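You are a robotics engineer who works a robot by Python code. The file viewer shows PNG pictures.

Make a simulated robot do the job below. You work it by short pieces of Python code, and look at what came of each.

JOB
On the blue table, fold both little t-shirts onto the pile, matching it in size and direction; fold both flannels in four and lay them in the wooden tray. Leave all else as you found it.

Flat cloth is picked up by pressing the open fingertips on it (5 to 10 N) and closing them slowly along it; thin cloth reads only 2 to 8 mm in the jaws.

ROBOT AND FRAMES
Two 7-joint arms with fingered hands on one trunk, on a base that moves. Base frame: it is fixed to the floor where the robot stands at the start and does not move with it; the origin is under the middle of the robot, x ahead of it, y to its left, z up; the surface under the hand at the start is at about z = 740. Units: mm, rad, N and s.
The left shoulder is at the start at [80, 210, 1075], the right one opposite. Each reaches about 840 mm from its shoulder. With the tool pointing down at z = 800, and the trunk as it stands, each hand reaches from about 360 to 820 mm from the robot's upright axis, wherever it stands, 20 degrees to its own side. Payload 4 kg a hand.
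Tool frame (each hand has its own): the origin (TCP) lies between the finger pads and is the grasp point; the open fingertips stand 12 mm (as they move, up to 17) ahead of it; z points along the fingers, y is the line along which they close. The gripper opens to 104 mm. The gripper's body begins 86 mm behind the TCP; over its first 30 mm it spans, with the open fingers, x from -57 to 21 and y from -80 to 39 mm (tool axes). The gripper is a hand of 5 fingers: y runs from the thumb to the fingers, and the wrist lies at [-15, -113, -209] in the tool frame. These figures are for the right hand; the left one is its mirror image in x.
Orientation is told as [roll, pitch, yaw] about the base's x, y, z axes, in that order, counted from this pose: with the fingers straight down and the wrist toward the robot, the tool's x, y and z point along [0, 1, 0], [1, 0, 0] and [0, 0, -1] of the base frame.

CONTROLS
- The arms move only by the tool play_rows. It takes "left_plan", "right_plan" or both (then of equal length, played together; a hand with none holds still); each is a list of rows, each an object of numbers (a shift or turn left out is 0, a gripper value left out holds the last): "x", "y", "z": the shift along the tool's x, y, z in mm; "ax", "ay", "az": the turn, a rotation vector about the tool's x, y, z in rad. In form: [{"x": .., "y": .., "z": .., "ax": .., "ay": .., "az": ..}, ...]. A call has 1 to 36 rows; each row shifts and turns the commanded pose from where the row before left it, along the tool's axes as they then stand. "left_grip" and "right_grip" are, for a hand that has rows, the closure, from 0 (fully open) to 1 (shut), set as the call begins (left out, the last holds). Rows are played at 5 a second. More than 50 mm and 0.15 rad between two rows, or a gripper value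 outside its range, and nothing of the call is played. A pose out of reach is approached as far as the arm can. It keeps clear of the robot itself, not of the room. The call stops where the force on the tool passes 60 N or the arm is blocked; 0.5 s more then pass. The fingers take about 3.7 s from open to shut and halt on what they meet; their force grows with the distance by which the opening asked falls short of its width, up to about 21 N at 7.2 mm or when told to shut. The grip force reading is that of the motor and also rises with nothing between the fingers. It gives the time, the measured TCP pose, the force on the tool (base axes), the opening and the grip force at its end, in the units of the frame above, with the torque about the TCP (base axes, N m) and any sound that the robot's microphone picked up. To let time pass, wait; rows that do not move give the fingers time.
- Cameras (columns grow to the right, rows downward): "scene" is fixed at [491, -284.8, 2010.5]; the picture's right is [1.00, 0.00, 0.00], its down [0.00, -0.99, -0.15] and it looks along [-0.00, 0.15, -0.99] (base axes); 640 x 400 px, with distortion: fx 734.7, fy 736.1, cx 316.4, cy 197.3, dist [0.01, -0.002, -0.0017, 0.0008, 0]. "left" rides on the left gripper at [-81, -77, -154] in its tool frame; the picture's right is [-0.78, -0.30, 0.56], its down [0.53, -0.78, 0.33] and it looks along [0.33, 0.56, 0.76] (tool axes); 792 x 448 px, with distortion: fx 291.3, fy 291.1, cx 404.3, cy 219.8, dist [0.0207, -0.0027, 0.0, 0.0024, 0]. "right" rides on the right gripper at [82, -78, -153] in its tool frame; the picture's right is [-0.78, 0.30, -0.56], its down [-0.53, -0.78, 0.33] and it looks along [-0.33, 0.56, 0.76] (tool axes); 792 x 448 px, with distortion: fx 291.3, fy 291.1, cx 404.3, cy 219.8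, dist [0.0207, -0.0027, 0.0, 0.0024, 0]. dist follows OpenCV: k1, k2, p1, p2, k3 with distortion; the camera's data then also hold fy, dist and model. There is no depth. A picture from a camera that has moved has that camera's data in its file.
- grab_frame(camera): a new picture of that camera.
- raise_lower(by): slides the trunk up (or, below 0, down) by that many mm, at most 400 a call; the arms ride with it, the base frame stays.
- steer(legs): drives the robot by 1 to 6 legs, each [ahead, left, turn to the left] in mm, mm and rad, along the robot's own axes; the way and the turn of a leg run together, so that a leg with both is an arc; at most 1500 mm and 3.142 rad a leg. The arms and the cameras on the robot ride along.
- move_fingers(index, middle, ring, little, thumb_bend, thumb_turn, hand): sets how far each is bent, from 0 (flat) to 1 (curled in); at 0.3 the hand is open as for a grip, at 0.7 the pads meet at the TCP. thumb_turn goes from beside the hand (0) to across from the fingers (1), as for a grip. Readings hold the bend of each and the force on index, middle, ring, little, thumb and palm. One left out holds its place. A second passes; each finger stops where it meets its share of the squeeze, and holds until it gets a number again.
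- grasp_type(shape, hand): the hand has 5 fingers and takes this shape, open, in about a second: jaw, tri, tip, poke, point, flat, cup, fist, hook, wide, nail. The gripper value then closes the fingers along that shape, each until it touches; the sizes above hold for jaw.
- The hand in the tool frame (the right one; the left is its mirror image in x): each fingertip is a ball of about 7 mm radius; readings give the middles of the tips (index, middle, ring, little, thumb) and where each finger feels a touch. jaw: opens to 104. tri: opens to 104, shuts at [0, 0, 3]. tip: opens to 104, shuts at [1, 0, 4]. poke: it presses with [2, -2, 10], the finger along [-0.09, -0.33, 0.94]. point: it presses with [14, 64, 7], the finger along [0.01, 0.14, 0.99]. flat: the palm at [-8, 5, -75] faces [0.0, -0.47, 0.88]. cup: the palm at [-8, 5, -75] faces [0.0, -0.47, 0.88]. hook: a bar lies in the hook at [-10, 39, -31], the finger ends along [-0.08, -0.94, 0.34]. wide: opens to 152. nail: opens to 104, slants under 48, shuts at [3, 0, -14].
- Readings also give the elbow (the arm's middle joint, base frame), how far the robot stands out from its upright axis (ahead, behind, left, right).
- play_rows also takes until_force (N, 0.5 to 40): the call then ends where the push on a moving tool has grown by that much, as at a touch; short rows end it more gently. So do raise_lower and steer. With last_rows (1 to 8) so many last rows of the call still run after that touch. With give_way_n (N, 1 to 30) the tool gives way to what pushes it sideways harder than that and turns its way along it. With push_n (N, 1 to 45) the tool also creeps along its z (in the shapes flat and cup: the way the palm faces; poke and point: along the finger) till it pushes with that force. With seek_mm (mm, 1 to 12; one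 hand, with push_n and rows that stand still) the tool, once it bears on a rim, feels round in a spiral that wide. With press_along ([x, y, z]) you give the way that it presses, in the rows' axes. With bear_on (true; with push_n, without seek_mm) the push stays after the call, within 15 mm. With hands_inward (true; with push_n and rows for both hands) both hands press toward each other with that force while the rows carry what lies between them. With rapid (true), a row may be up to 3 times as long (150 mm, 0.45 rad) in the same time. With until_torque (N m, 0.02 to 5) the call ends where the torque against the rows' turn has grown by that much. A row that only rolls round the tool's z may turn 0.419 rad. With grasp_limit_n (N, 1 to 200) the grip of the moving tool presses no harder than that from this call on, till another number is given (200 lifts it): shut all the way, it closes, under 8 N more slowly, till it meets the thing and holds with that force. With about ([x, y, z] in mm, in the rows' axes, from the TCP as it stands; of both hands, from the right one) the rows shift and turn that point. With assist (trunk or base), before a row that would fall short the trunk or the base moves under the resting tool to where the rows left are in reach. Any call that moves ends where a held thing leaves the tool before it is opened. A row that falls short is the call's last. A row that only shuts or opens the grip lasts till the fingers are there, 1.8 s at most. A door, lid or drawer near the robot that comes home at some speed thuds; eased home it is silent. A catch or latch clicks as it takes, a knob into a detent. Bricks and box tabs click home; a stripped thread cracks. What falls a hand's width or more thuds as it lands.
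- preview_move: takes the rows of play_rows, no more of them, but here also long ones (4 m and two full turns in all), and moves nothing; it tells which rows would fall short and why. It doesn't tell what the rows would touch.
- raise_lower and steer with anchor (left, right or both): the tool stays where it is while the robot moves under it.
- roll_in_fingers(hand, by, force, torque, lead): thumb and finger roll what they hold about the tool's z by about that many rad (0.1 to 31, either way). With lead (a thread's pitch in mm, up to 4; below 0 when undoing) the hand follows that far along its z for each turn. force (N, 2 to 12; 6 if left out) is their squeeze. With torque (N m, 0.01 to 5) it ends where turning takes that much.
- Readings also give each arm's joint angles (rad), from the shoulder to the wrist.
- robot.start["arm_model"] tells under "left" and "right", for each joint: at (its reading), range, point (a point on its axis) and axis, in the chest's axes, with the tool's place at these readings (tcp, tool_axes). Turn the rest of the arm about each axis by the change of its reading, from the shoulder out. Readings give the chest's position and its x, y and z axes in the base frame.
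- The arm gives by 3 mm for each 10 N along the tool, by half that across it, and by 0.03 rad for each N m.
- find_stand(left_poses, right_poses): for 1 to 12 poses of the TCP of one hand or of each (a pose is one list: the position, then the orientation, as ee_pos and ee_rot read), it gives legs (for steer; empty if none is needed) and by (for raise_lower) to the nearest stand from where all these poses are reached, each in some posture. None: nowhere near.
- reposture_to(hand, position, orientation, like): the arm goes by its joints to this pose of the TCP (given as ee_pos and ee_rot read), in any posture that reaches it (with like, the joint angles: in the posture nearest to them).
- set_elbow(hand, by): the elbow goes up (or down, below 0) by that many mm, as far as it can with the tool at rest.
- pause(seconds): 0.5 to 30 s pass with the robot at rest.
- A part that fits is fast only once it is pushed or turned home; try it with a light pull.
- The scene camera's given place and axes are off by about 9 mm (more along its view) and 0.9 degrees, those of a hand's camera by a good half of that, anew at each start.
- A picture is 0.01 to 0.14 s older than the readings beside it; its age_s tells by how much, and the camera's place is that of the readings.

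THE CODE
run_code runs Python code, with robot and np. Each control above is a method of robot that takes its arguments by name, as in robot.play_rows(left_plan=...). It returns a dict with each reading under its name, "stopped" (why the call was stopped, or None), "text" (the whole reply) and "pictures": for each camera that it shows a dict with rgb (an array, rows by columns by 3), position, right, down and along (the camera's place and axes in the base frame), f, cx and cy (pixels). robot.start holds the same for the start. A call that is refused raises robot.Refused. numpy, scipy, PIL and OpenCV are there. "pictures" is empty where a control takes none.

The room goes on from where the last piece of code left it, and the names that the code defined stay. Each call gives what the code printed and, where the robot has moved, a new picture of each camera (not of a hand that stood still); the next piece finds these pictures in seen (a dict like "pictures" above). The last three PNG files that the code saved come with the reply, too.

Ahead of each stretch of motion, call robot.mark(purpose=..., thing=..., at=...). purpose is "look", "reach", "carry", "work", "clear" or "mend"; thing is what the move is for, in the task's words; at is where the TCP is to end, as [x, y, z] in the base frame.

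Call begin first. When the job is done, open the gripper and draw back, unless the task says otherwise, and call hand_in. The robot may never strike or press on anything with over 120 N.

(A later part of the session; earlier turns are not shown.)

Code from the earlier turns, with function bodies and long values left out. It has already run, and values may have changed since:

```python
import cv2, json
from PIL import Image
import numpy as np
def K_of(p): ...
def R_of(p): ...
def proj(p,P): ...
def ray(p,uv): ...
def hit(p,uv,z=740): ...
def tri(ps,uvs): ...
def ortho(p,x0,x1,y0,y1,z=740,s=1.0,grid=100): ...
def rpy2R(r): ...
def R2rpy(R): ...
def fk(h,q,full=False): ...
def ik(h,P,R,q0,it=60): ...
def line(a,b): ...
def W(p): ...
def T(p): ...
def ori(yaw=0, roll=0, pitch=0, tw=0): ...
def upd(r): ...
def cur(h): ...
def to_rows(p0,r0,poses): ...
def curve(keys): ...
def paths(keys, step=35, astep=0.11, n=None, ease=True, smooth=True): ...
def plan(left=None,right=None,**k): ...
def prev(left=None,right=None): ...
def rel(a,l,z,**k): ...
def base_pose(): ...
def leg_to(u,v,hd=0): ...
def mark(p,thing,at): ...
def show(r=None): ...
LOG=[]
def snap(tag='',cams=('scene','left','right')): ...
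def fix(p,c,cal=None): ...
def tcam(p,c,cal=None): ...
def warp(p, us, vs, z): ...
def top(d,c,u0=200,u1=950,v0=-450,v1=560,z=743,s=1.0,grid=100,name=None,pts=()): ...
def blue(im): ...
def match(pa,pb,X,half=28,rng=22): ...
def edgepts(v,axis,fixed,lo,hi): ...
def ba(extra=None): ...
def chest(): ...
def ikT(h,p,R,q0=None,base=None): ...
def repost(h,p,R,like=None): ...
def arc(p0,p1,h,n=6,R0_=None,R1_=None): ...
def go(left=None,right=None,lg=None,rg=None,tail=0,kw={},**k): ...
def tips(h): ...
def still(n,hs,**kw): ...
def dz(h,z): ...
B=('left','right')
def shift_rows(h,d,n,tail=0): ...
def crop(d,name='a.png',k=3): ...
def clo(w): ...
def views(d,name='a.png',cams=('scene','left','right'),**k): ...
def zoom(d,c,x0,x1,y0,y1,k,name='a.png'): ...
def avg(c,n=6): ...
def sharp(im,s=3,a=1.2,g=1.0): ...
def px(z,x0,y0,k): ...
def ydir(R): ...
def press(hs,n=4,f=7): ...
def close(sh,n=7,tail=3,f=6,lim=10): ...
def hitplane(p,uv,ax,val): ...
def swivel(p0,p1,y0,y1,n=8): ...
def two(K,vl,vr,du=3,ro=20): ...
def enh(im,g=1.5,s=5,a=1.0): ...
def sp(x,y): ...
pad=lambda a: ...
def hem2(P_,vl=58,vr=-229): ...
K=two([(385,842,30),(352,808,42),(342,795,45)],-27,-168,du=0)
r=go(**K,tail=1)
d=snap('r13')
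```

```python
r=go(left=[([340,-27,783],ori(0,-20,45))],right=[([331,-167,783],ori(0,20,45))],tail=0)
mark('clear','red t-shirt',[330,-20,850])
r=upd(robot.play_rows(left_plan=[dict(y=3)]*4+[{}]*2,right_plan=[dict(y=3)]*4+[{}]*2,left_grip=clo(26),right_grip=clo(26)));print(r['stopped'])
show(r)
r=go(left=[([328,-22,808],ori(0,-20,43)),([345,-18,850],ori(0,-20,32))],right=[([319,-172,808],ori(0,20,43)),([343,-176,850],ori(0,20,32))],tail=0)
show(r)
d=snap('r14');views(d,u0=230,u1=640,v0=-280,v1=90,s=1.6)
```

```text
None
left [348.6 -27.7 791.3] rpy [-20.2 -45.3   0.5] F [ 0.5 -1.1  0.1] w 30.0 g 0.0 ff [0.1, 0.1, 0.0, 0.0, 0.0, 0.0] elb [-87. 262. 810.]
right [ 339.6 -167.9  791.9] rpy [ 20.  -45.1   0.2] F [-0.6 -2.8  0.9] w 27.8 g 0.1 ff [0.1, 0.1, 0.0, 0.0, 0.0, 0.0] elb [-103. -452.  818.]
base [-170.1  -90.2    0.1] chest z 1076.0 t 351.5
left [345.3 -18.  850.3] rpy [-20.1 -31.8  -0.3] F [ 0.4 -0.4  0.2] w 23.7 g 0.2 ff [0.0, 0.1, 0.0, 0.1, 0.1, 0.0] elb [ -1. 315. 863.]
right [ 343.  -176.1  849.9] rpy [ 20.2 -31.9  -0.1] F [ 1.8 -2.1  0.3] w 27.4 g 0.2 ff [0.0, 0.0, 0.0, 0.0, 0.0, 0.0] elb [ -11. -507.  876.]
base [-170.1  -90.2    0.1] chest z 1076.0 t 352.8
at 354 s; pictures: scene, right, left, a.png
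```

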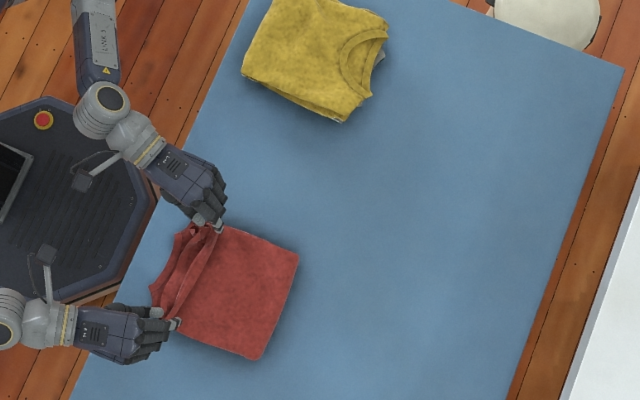

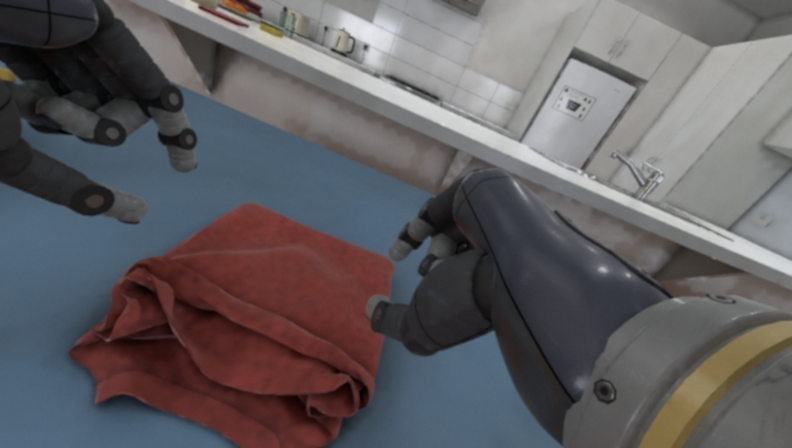

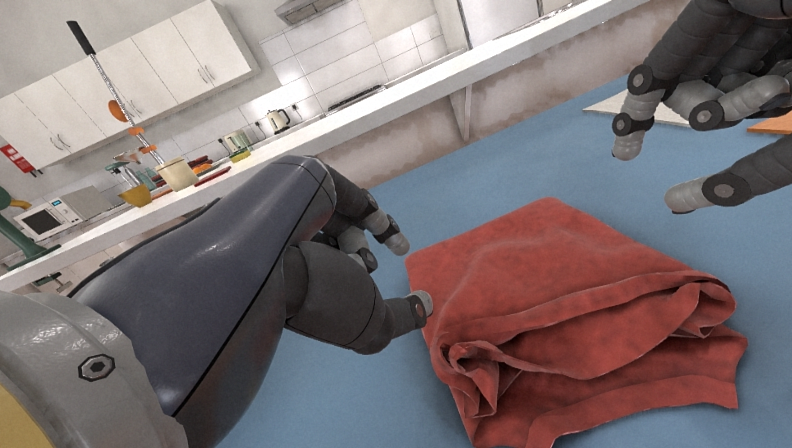

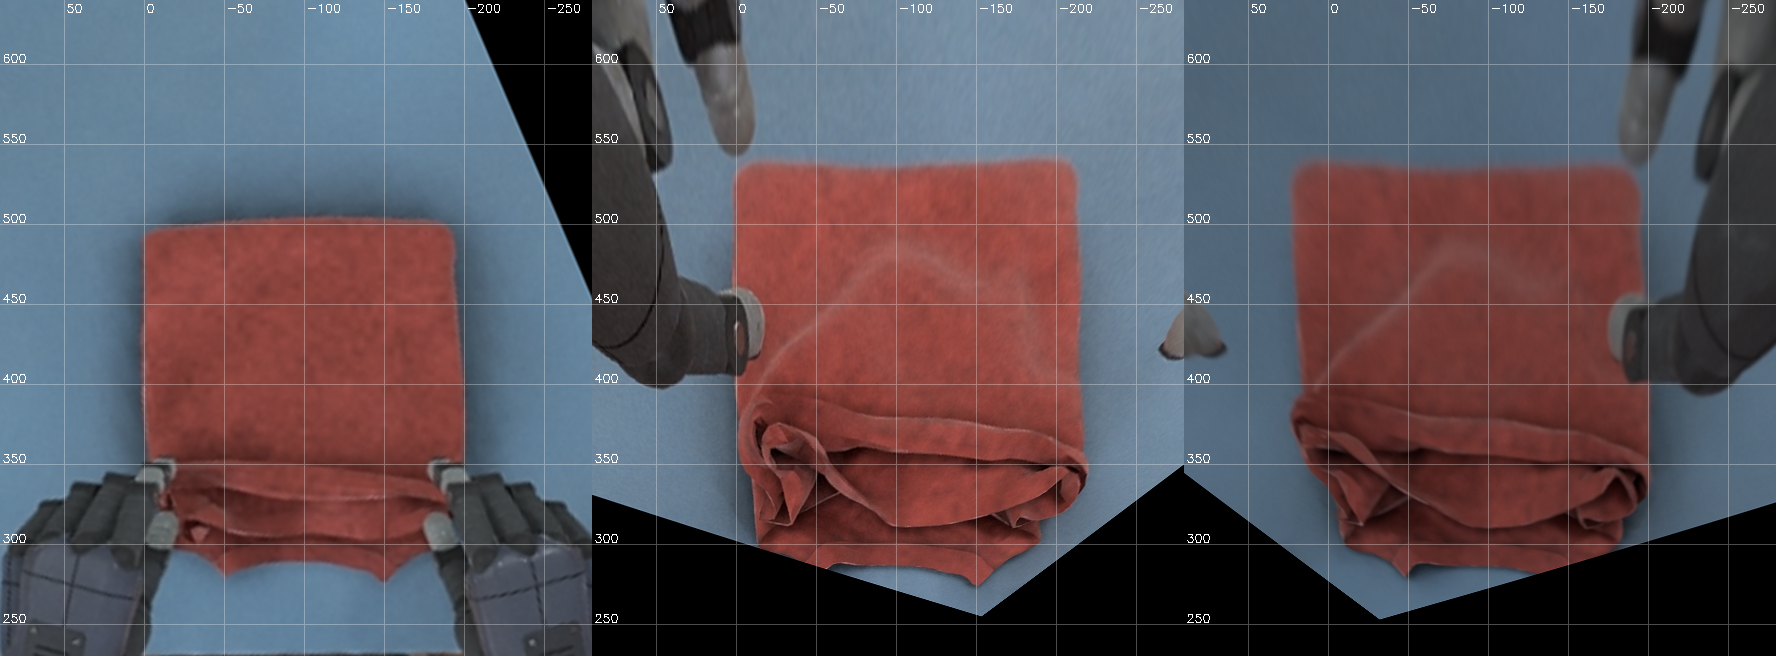

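```python
mark('reach','red t-shirt',[481,-26,757])
L=[([430,-22,835],ori(0,-20,12)),([481,-26,800],ori(0,-20,-7))];Rk=[([430,-170,835],ori(0,20,12)),([484,-164,800],ori(0,20,-7))]
print(prev(L+[([495,-26,755],ori(0,-20,-7))],Rk+[([498,-164,755],ori(0,20,-7))])[:200])
r=go(left=L,right=Rk,lg=clo(46),rg=clo(46),tail=1)
show(r);print(tips('left')[[0,4]].round(1),tips('right')[[0,4]].round(1))
d=snap('r15');views(d,u0=380,u1=580,v0=-240,v1=50,s=2,grid=20,z=752)
for x in LOG:
    if x['tag'] in('hovP','pinchP','hang','hang2','lay1','lay2','lay3','pile1'):
        s=x['st'];print(x['tag'],[np.round(T(s[h+'_ee_pos'])).tolist() for h in B],[s[h+'_gripper_width'] for h in B],[s[h+'_grip_force'] for h in B])
x=[x for x in LOG if x['tag']=='hovP'][0]
views(x,name='b.png',u0=380,u1=720,v0=30,v1=320,s=2,grid=20,z=752)
```

```text
every row is in reach
left fingertips at the last pose, as now bent (base frame): [[467.0, -218.0, 748.0], [459.0, -187.0, 796.0], [463.0, -169.0, 798.0], [467.0, -157.0, 801.0], [429.0, -202.0, 754.0
left [480.5 -25.1 799.8] rpy [-20.1   7.2   0.2] F [-1.1  1.4  1.8] w 44.8 g 0.1 ff [0.0, 0.1, 0.0, 0.1, 0.1, 0.1] elb [159. 254. 974.]
right [ 484.3 -163.5  800.1] rpy [20.1  7.  -0.2] F [-0.8 -0.7  1.4] w 46.2 g 0.0 ff [0.0, 0.1, 0.0, 0.0, 0.0, 0.1] elb [ 161. -441.  991.]
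base [-170.1  -90.2    0.1] chest z 1075.3 t 355.8
[[509.7 -26.5 792.4]
 [449.2 -26.5 800.8]] [[ 514.9 -162.   792.8]
 [ 452.8 -162.4  801.2]]
hovP [[564.0, 125.0, 815.0], [570.0, -30.0, 815.0]] [46.6, 47.0] [0.0, 0.0]
pinchP [[573.0, 104.0, 757.0], [578.0, -34.0, 758.0]] [1.5, 0.0] [10.0, 9.8]
hang [[500.0, 111.0, 1024.0], [503.0, -27.0, 1024.0]] [1.1, 0.0] [10.2, 9.7]
hang2 [[520.0, 151.0, 1025.0], [523.0, 12.0, 1025.0]] [1.1, 0.0] [9.9, 9.9]
lay1 [[421.0, 404.0, 889.0], [423.0, 265.0, 890.0]] [1.1, 0.0] [10.4, 9.8]
lay2 [[301.0, 402.0, 798.0], [304.0, 263.0, 800.0]] [0.7, 0.0] [10.1, 10.3]
lay3 [[299.0, 404.0, 798.0], [290.0, 265.0, 800.0]] [0.7, 0.0] [10.2, 10.3]
pile1 [[262.0, 408.0, 825.0], [254.0, 261.0, 827.0]] [21.1, 23.3] [0.0, 0.0]
at 356 s; pictures: scene, right, left, a.png, b.png
```

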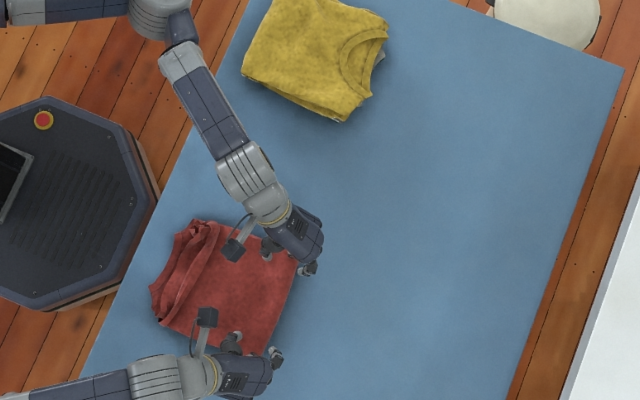

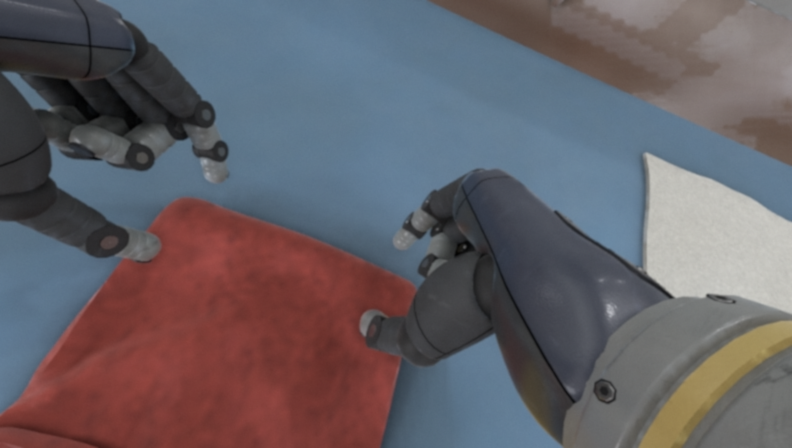

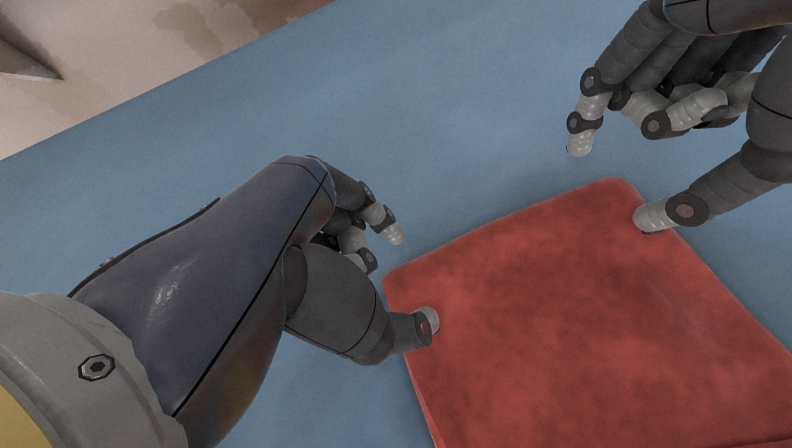

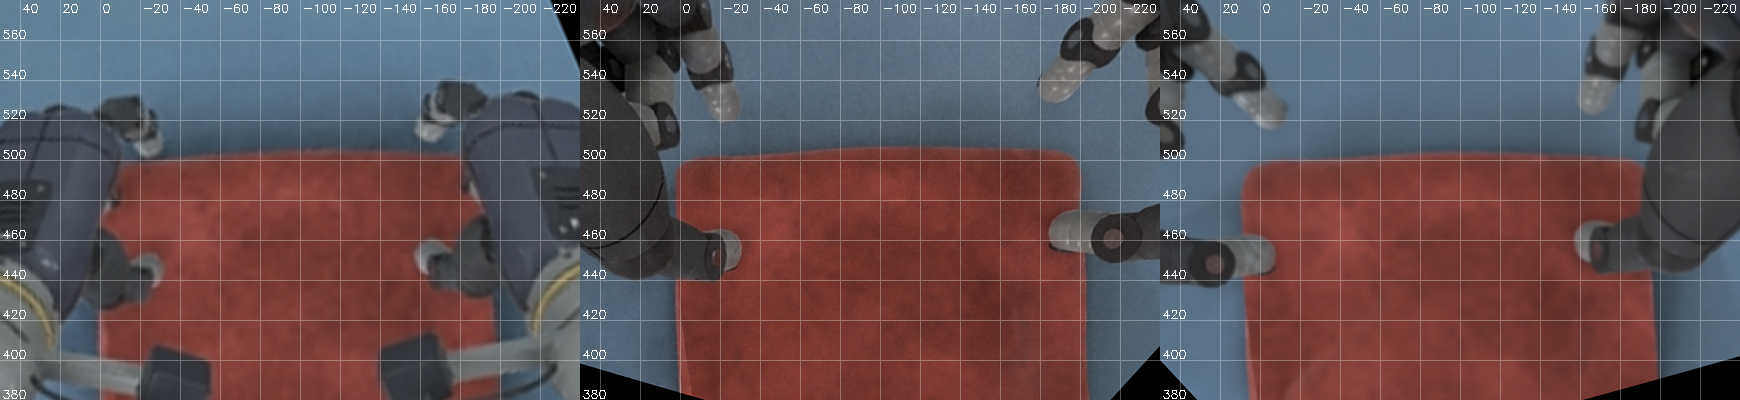

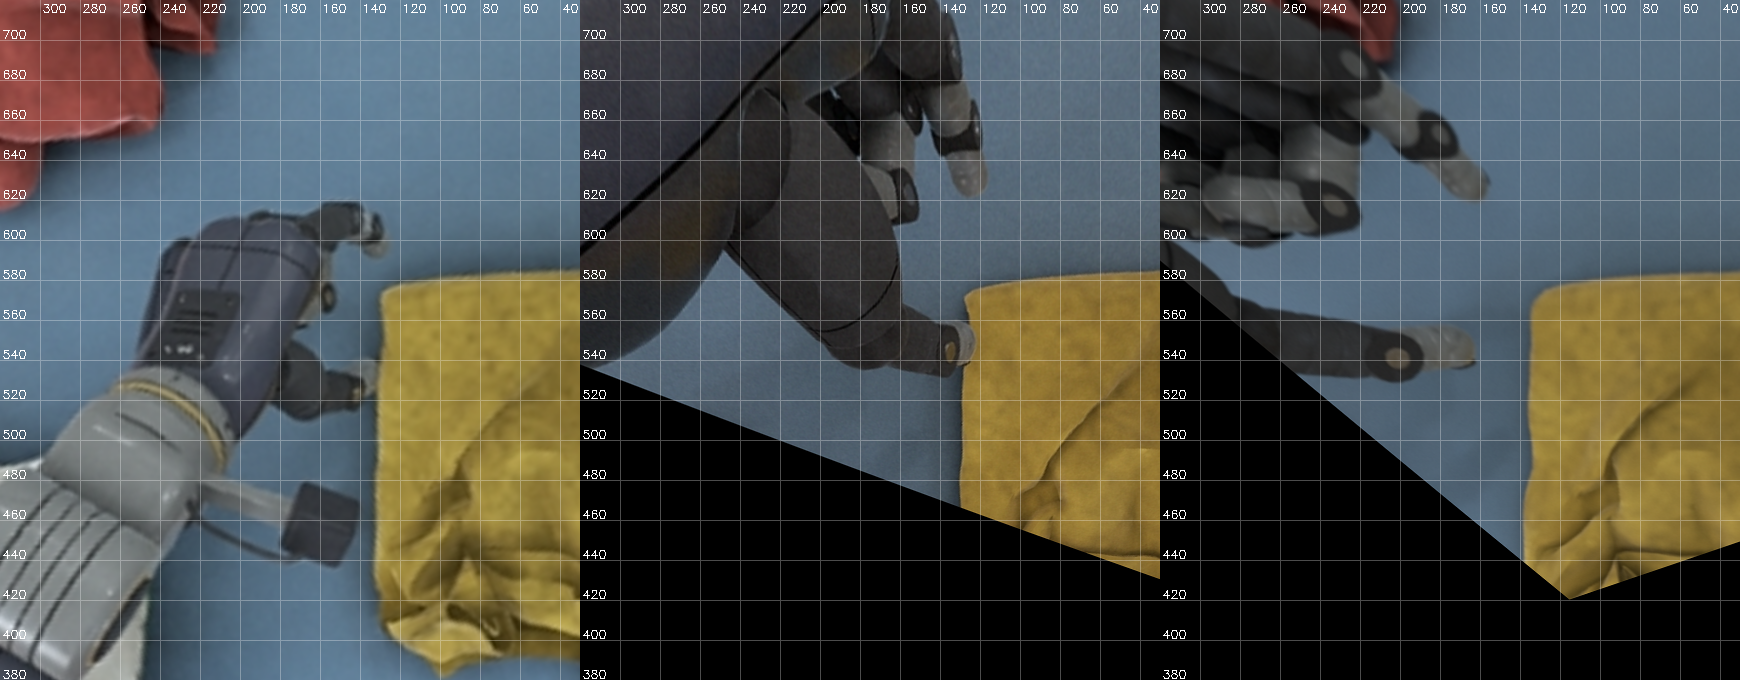

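```python
r=go(left=[([482,-26,756],ori(0,-20,-7))],right=[([485,-164,756],ori(0,20,-7))],tail=1)
show(r)
mark('reach','red t-shirt',[495,-26,756])
r=close({'left':13,'right':13},n=7,tail=3,f=None,lim=10);show(r)
d=snap('r16');crop(d)
```

```text
left [482.7 -25.8 755.9] rpy [-19.9   6.8   0.2] F [-0.   1.1  3. ] w 45.1 g 0.1 ff [0.0, 0.0, 0.0, 0.0, 0.1, 0.0] elb [155. 248. 957.]
right [ 484.7 -164.1  756.3] rpy [20.1  7.1  0.2] F [-0.5 -2.   4.5] w 46.2 g 0.0 ff [0.1, 0.0, 0.1, 0.0, 0.0, 0.0] elb [ 156. -435.  972.]
base [-170.1  -90.2    0.1] chest z 1075.8 t 357.1
left tips [[496.6, -37.1, 756.1], [480.7, -28.3, 755.2]] w 2.2 g 10.2
right tips [[500.0, -161.0, 753.6], [478.2, -162.2, 755.8]] w 5.5 g 10.1
left [496.  -25.7 756.1] rpy [-19.9   6.8   0.4] F [-1.6  1.1  4.3] w 2.2 g 10.2 ff [0.1, 0.1, 0.0, 0.0, 0.1, 0.0] elb [162. 237. 960.]
right [ 497.5 -164.1  755.9] rpy [20.1  7.2  0.3] F [-3.  -0.3  6.9] w 5.5 g 10.1 ff [0.0, 0.1, 0.0, 0.0, 0.0, 0.1] elb [ 162. -425.  973.]
base [-170.1  -90.2    0.1] chest z 1075.7 t 359.6
at 360 s; pictures: scene, right, left, a.png
```

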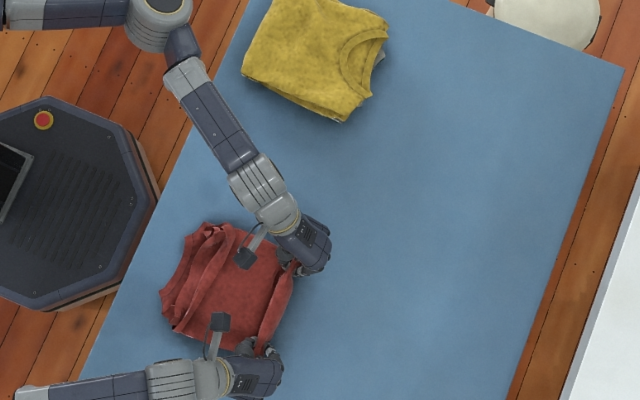

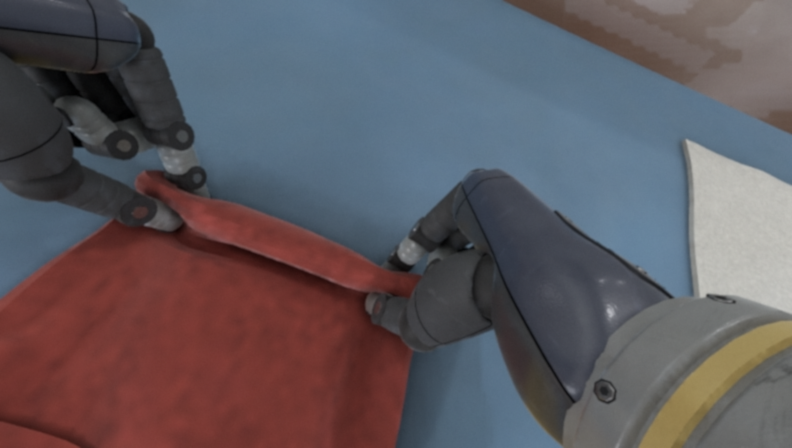

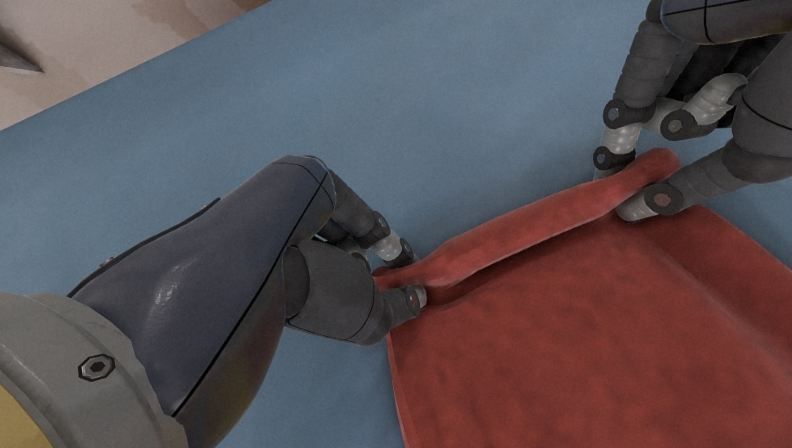

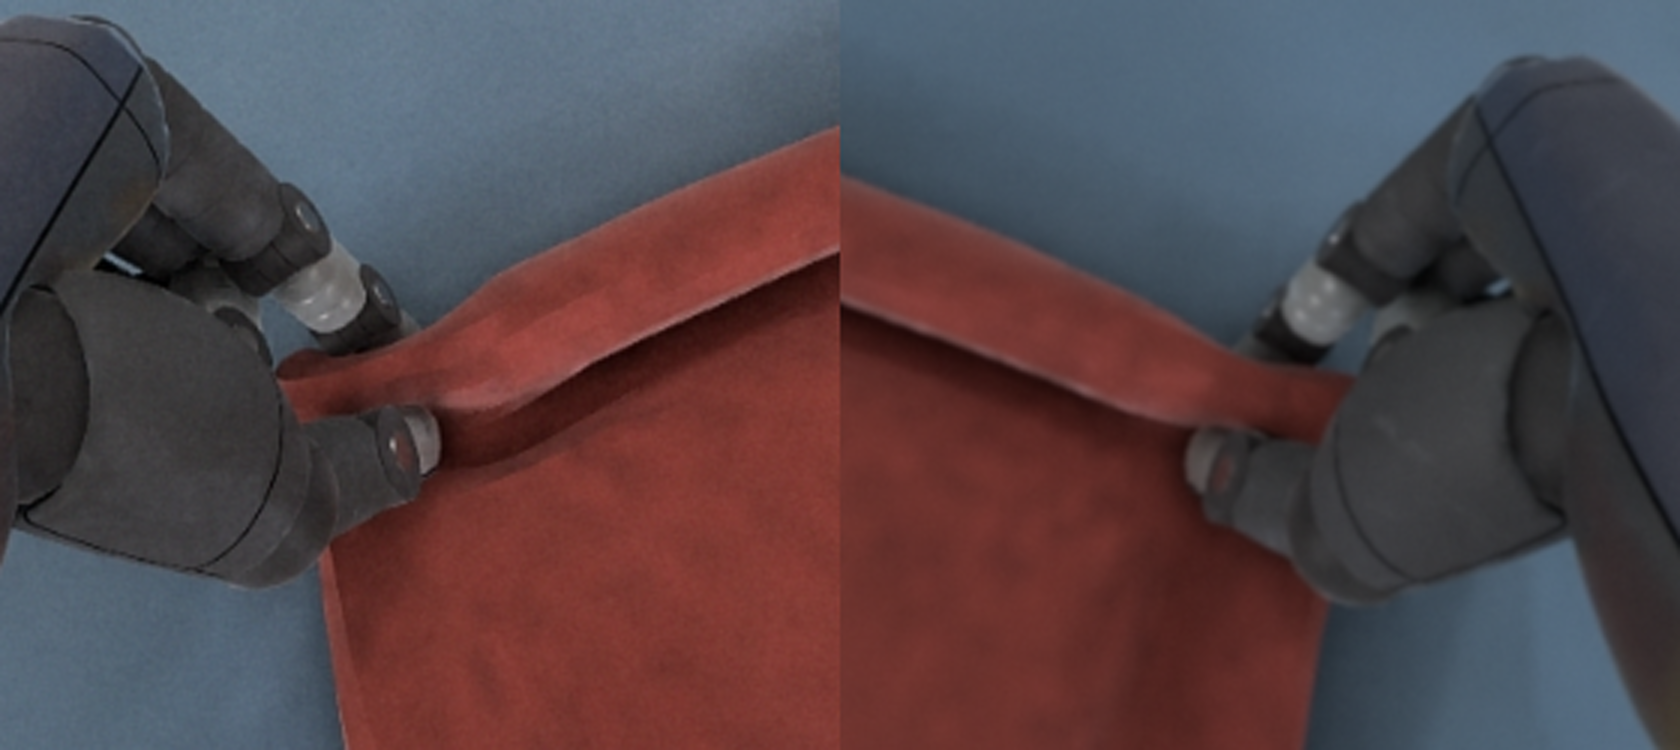

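```python
mark('carry','red t-shirt',[480,-26,1045])
K=two([(492,800,-2),(465,880,8),(460,960,15),(480,1045,18)],-26,-164,du=2)
print(prev(**K)[:200])
r=go(**K,tail=2,step=30)
show(r)
d=snap('r17');views(d,cams=('scene',),u0=220,u1=620,v0=150,v1=520,s=2,grid=20,z=785)
```

```text
every row is in reach
left fingertips at the last pose, as now bent (base frame): [[434.0, -211.0, 1041.0], [427.0, -172.0, 1091.0], [431.0, -154.0, 1091.0], [436.0, -142.0, 1092.0], [422.0, -199.0, 1
left [ 479.9  -27.5 1043.5] rpy [-19.9 -18.1  -0.2] F [-1.7 -0.5 -1.2] w 0.0 g 9.3 ff [0.0, 0.1, 0.0, 0.1, 0.0, 0.0] elb [ 161.  287. 1063.]
right [ 481.6 -162.9 1043.4] rpy [ 19.8 -18.2   0.1] F [ 0.6 -2.7  1.5] w 1.5 g 10.1 ff [0.1, 0.0, 0.0, 0.0, 0.0, 0.1] elb [ 151. -477. 1081.]
base [-170.1  -90.2    0.1] chest z 1075.1 t 363.2
at 364 s; pictures: scene, right, left, a.png
```

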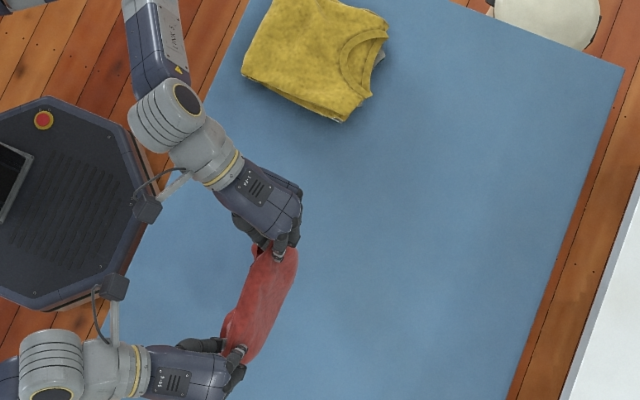

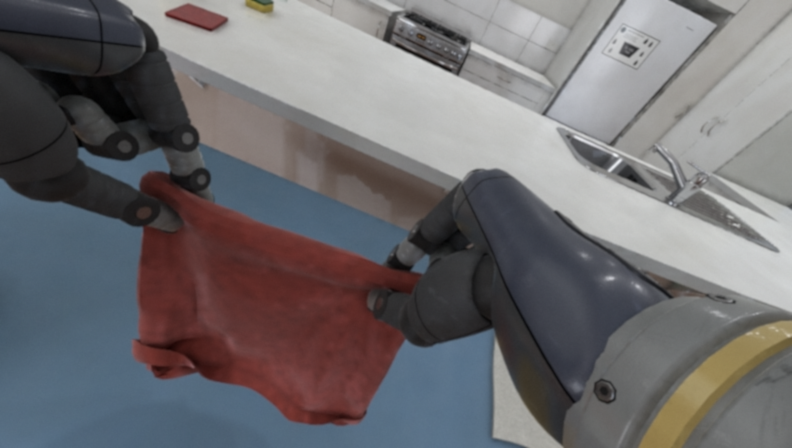

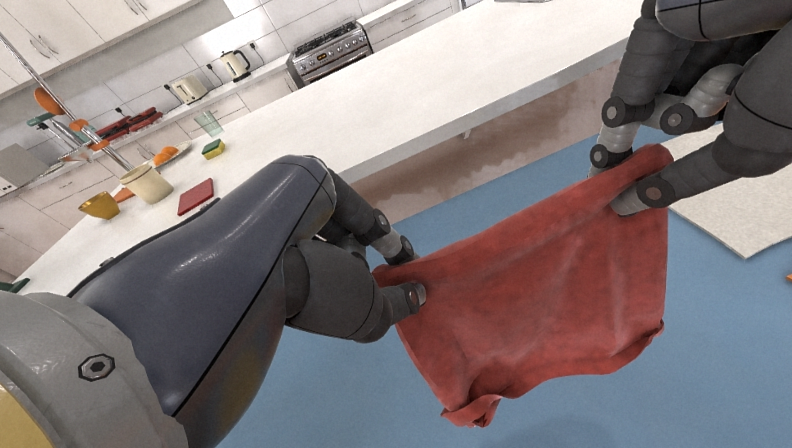

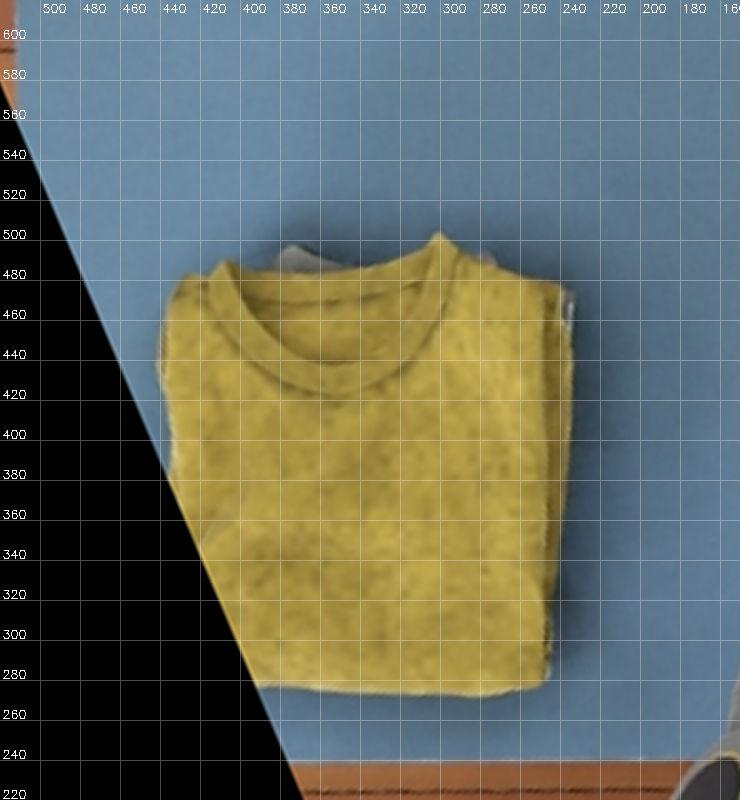

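```python
Image.fromarray(cv2.resize(np.hstack([d['left']['rgb'][250:448,400:700],d['right']['rgb'][250:448,100:400]]),None,fx=3,fy=3,interpolation=cv2.INTER_CUBIC)).save('a.png')
x=[x for x in LOG if x['tag']=='hang2'][0]
Image.fromarray(np.hstack([x['left']['rgb'],x['right']['rgb']])).save('b.png')
```

```text
at 364 s; pictures: a.png, b.png
```

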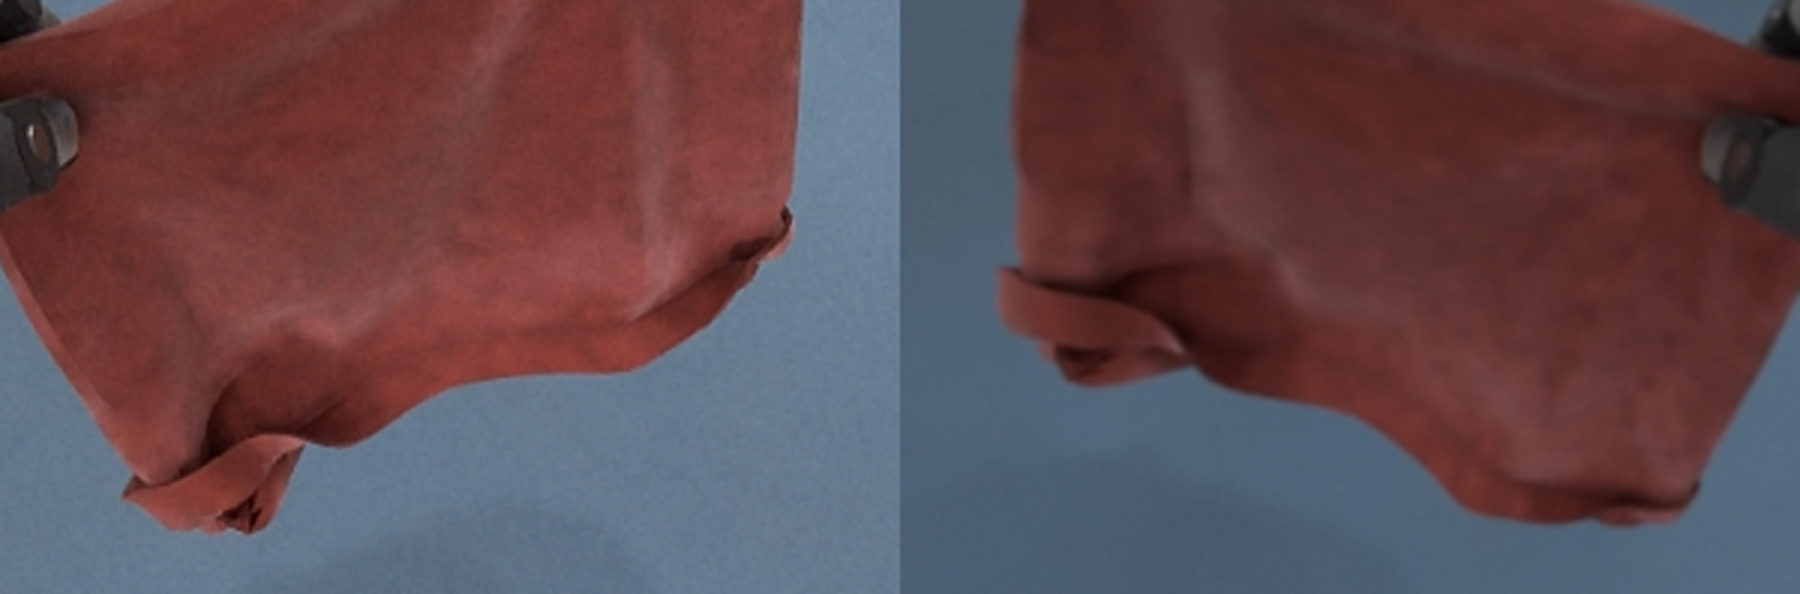

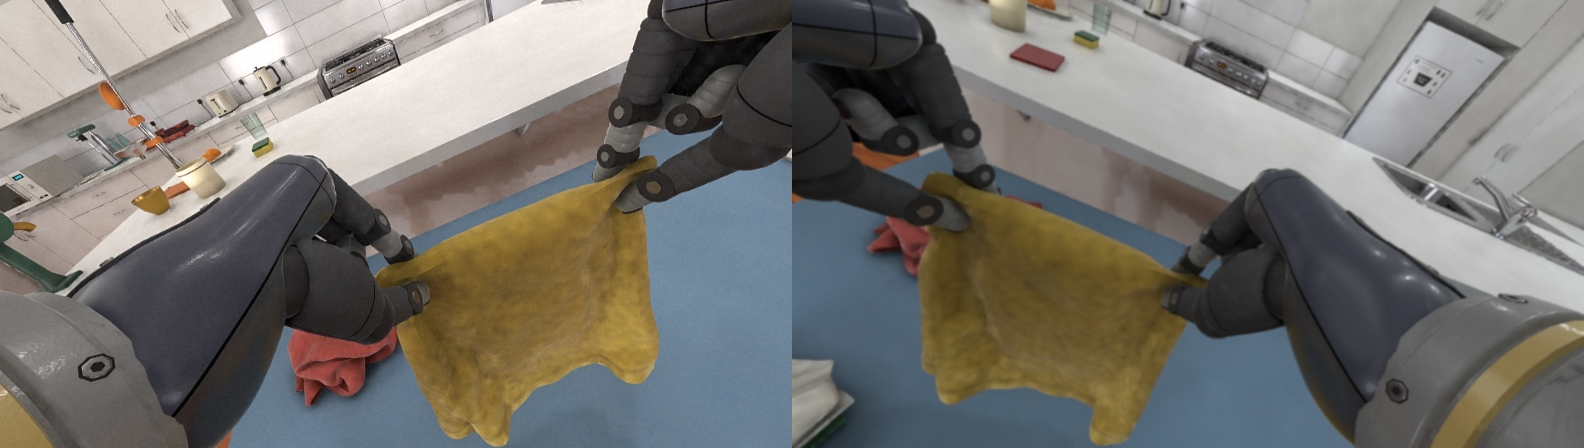

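```python
mark('carry','red t-shirt',[500,407,1030])
r=upd(robot.steer(legs=[leg_to(-190,335)]));show(r)
K=two([(501,1030,18)],407,269,du=1)
r=go(**K,tail=2,step=20);show(r)
d=snap('r18');views(d,u0=220,u1=620,v0=190,v1=490,s=2,grid=20,z=795)
```

```text
left [ 459.2  400.9 1043.1] rpy [-20.  -18.2  -0.2] F [-0.2  0.1  1.6] w 0.0 g 10.3 ff [0.1, 0.0, 0.0, 0.0, 0.1, 0.0] elb [ 140.  714. 1062.]
right [ 461.3  264.7 1043.2] rpy [ 19.8 -18.2   0.1] F [-0.4 -4.4  1.8] w 1.5 g 10.1 ff [0.0, 0.0, 0.1, 0.0, 0.1, 0.1] elb [ 131.  -51. 1081.]
base [-193.5  338.1    0.2] chest z 1075.1 t 367.4
left [ 499.9  406.3 1030.4] rpy [-19.9 -18.2  -0.2] F [-0.2  0.  -0.7] w 0.0 g 9.8 ff [0.1, 0.0, 0.0, 0.0, 0.0, 0.0] elb [ 148.  699. 1055.]
right [ 500.9  268.5 1029.8] rpy [ 19.8 -18.3  -0. ] F [ 1.8 -3.7  2.1] w 1.5 g 9.8 ff [0.0, 0.0, 0.1, 0.0, 0.0, 0.0] elb [ 145.  -30. 1073.]
base [-193.6  338.2    0.2] chest z 1075.1 t 369.9
at 371 s; pictures: scene, right, left, a.png
```

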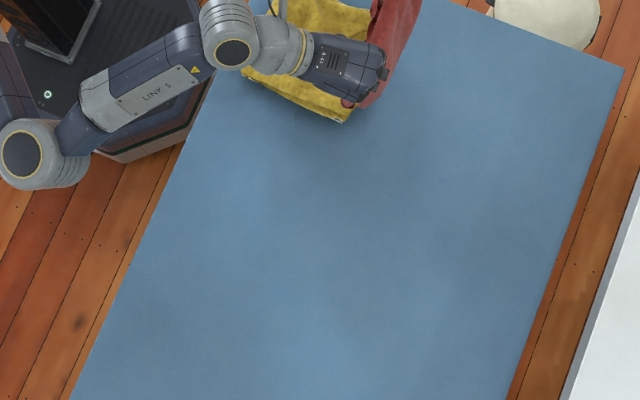

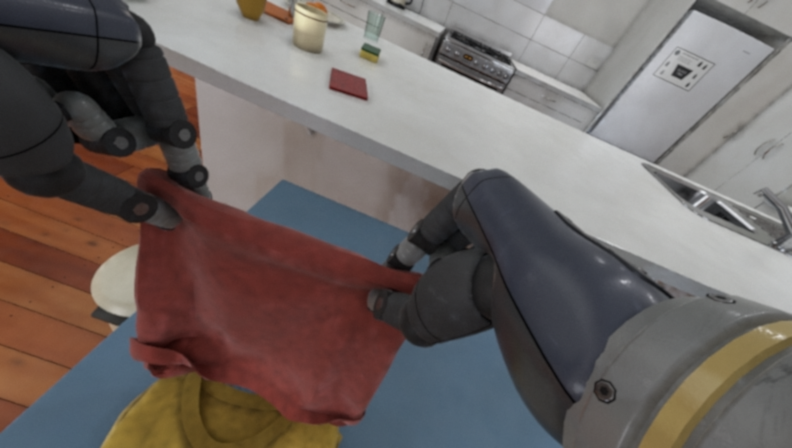

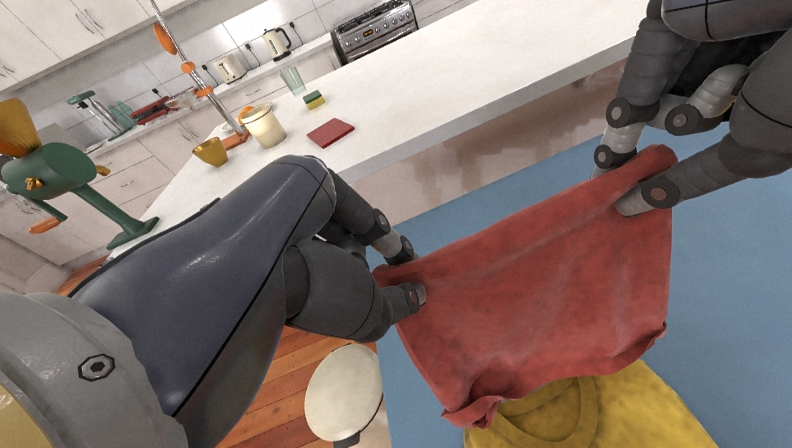

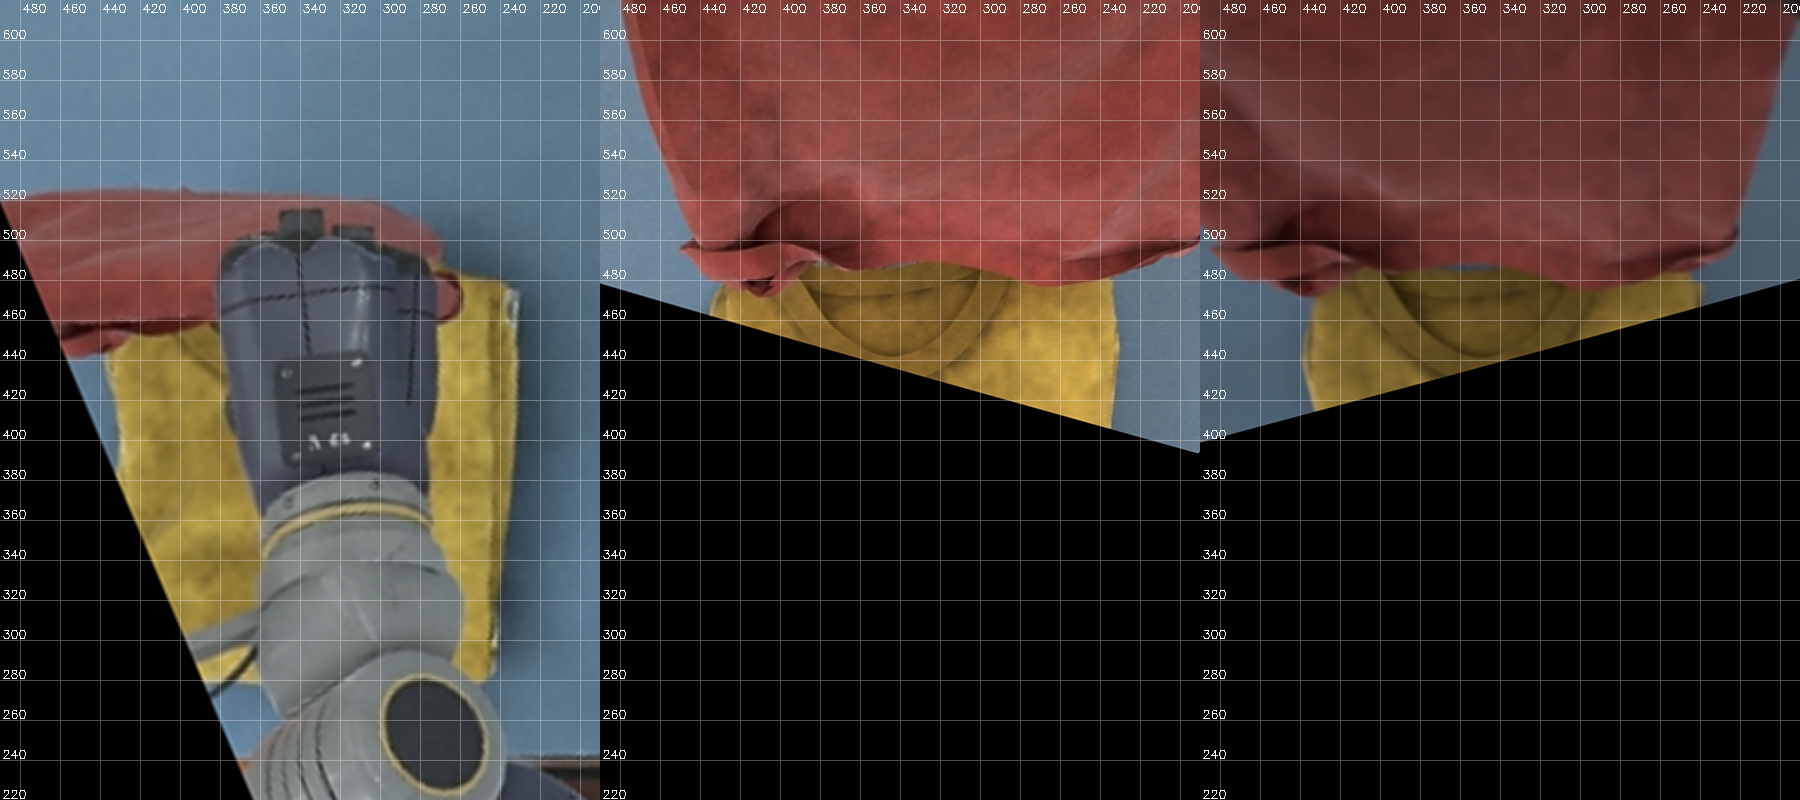

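```python
def stereo(d,u0,u1,v0,v1,zs,win=9,cams=('left','right'),s=1.0):
    best=None
    from scipy.ndimage import uniform_filter as uf
    out=[]
    for z in zs:
        A=[top(d,c,u0,u1,v0,v1,z=z,s=s,grid=0).astype(float) for c in cams]
        G=[cv2.GaussianBlur(a.sum(2),(0,0),1.5*s) for a in A]
        m=[uf(g,win) for g in G];sd=[np.sqrt(np.maximum(uf(g*g,win)-mm*mm,1e-3)) for g,mm in zip(G,m)]
        ncc=(uf(G[0]*G[1],win)-m[0]*m[1])/(sd[0]*sd[1]+4)
        out.append(ncc)
    return np.array(out)
pl,pr=tcam(d['left'],'left'),tcam(d['right'],'right')
for a,b in [((441,415),(133,340)),((482,427),(160,378)),((500,397),(194,367)),((663,321),(366,411))]:
    X,e=tri([pl,pr],[np.array(a,float),np.array(b,float)]);print(X.round(),np.round(e,1))
print(pl['position'],pr['position'])
```

```text
[466. 433. 888.] [1.2 1.4]
[455. 407. 862.] [1.  1.1]
[464. 382. 885.] [1.4 1.5]
[474. 237. 888.] [0.8 0.7]
[ 377.6544141   385.25734088 1166.55692006] [ 373.67692503  288.58256643 1173.18085371]
at 371 s; pictures: none, as the robot has not moved
```

```python
mark('carry','red t-shirt',[300,407,830])
K=two([(498,972,20),(468,948,24),(420,915,30),(375,882,34)],407,269,du=1)
r=go(**K,tail=1,step=14);show(r)
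d=snap('r19');views(d,u0=220,u1=620,v0=190,v1=490,s=2,grid=20,z=795)
```

```text
left [374.  406.4 882.9] rpy [-20.1 -33.4   0.4] F [ 0.5 -1.1  0.1] w 0.0 g 10.0 ff [0.1, 0.0, 0.0, 0.0, 0.0, 0.0] elb [ 28. 738. 887.]
right [374.7 269.8 883. ] rpy [ 20.  -33.5  -0. ] F [-0.3 -3.3  0.5] w 1.5 g 9.8 ff [0.0, 0.1, 0.0, 0.0, 0.0, 0.1] elb [ 35. -72. 905.]
base [-193.5  338.3    0.2] chest z 1075.6 t 374.7
at 375 s; pictures: scene, right, left, a.png
```

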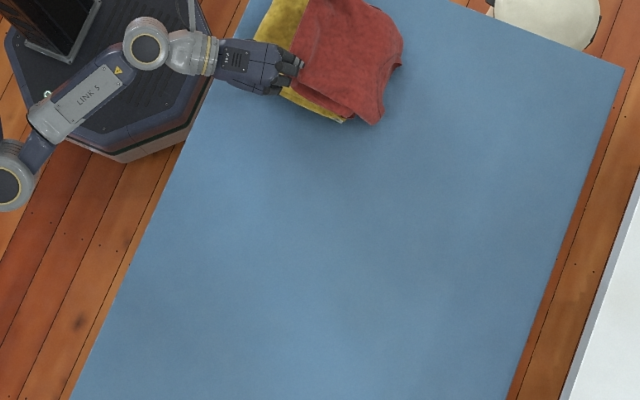

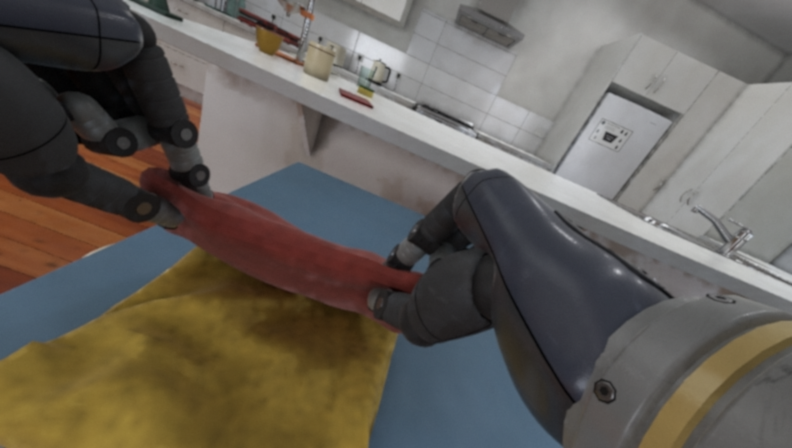

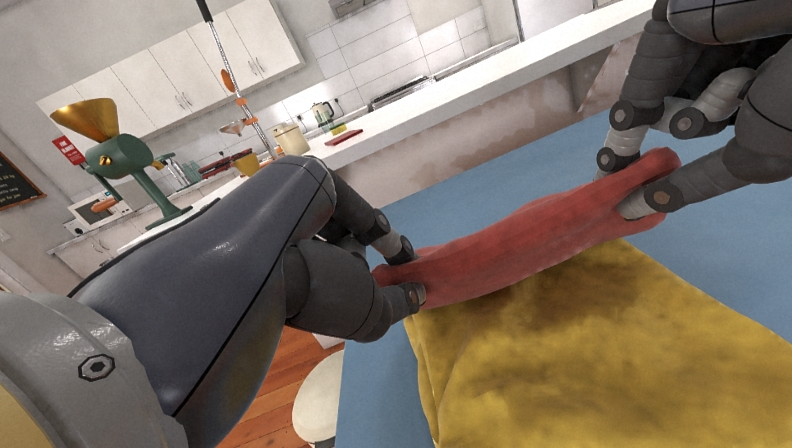

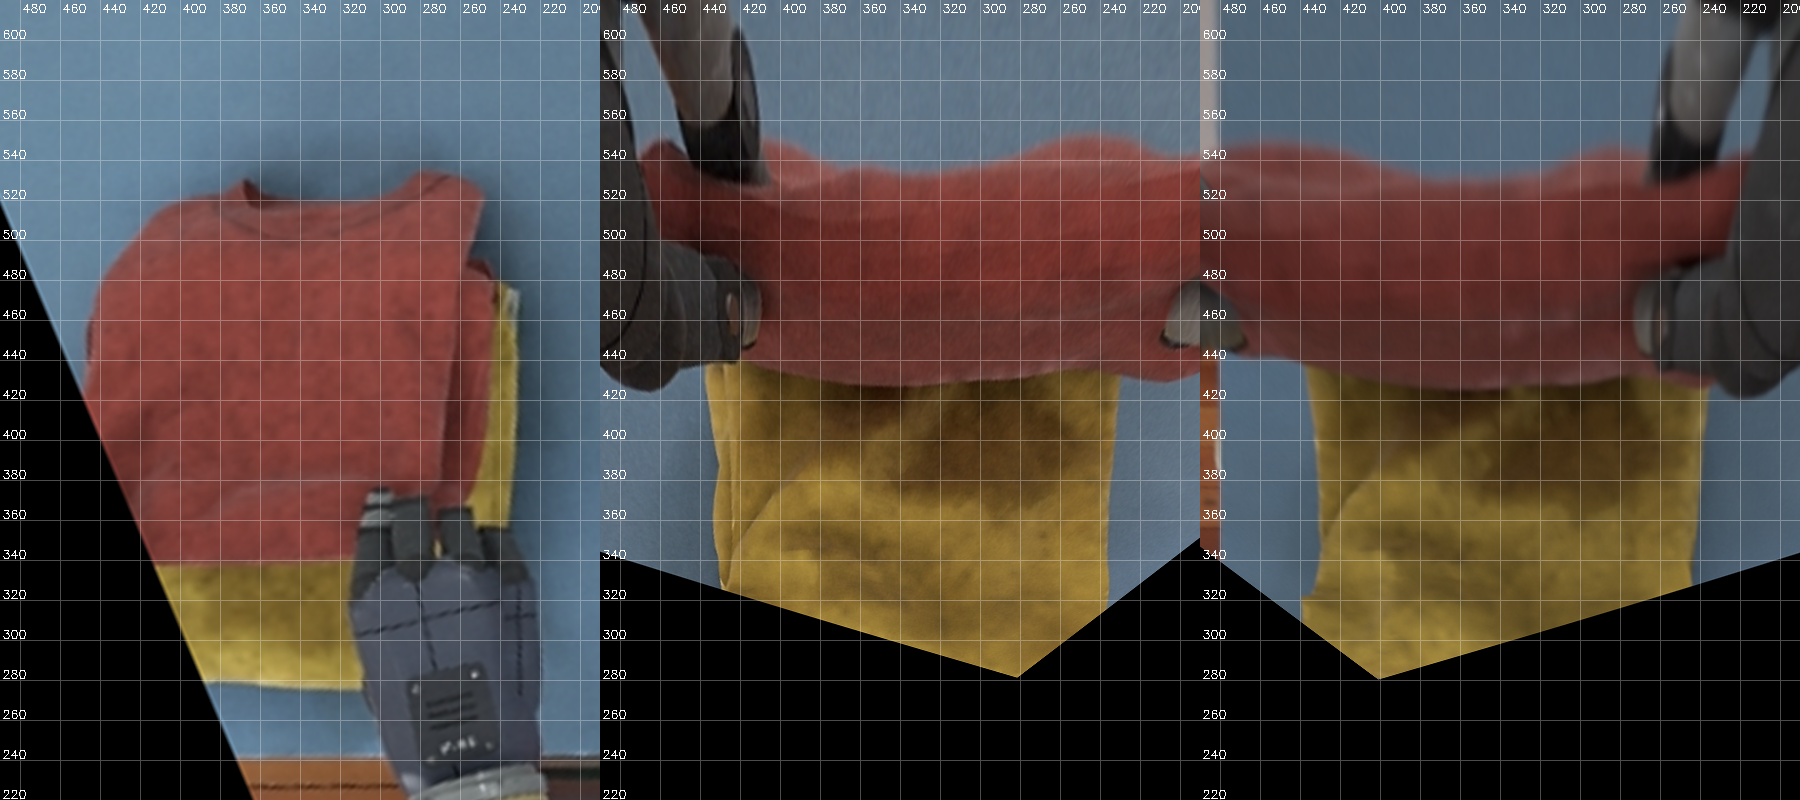

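```python
K=two([(335,853,37),(306,834,40),(297,827,40)],407,269,du=0)
r=go(**K,tail=1,step=12);show(r)
d=snap('r20');views(d,u0=220,u1=580,v0=190,v1=490,s=2,grid=20,z=810)
```

```text
left [297.2 406.7 826.1] rpy [-19.8 -40.4  -0.2] F [ 1.4 -0.1  1.4] w 0.0 g 10.2 ff [0.0, 0.1, 0.1, 0.0, 0.0, 0.0] elb [-97. 722. 830.]
right [298.  269.2 827.2] rpy [ 20.3 -40.1  -0.1] F [-0.3 -3.6  1.6] w 1.5 g 9.6 ff [0.0, 0.0, 0.0, 0.1, 0.0, 0.0] elb [-80. -61. 844.]
base [-193.5  338.3    0.2] chest z 1075.2 t 377.5
at 377 s; pictures: scene, right, left, a.png
```

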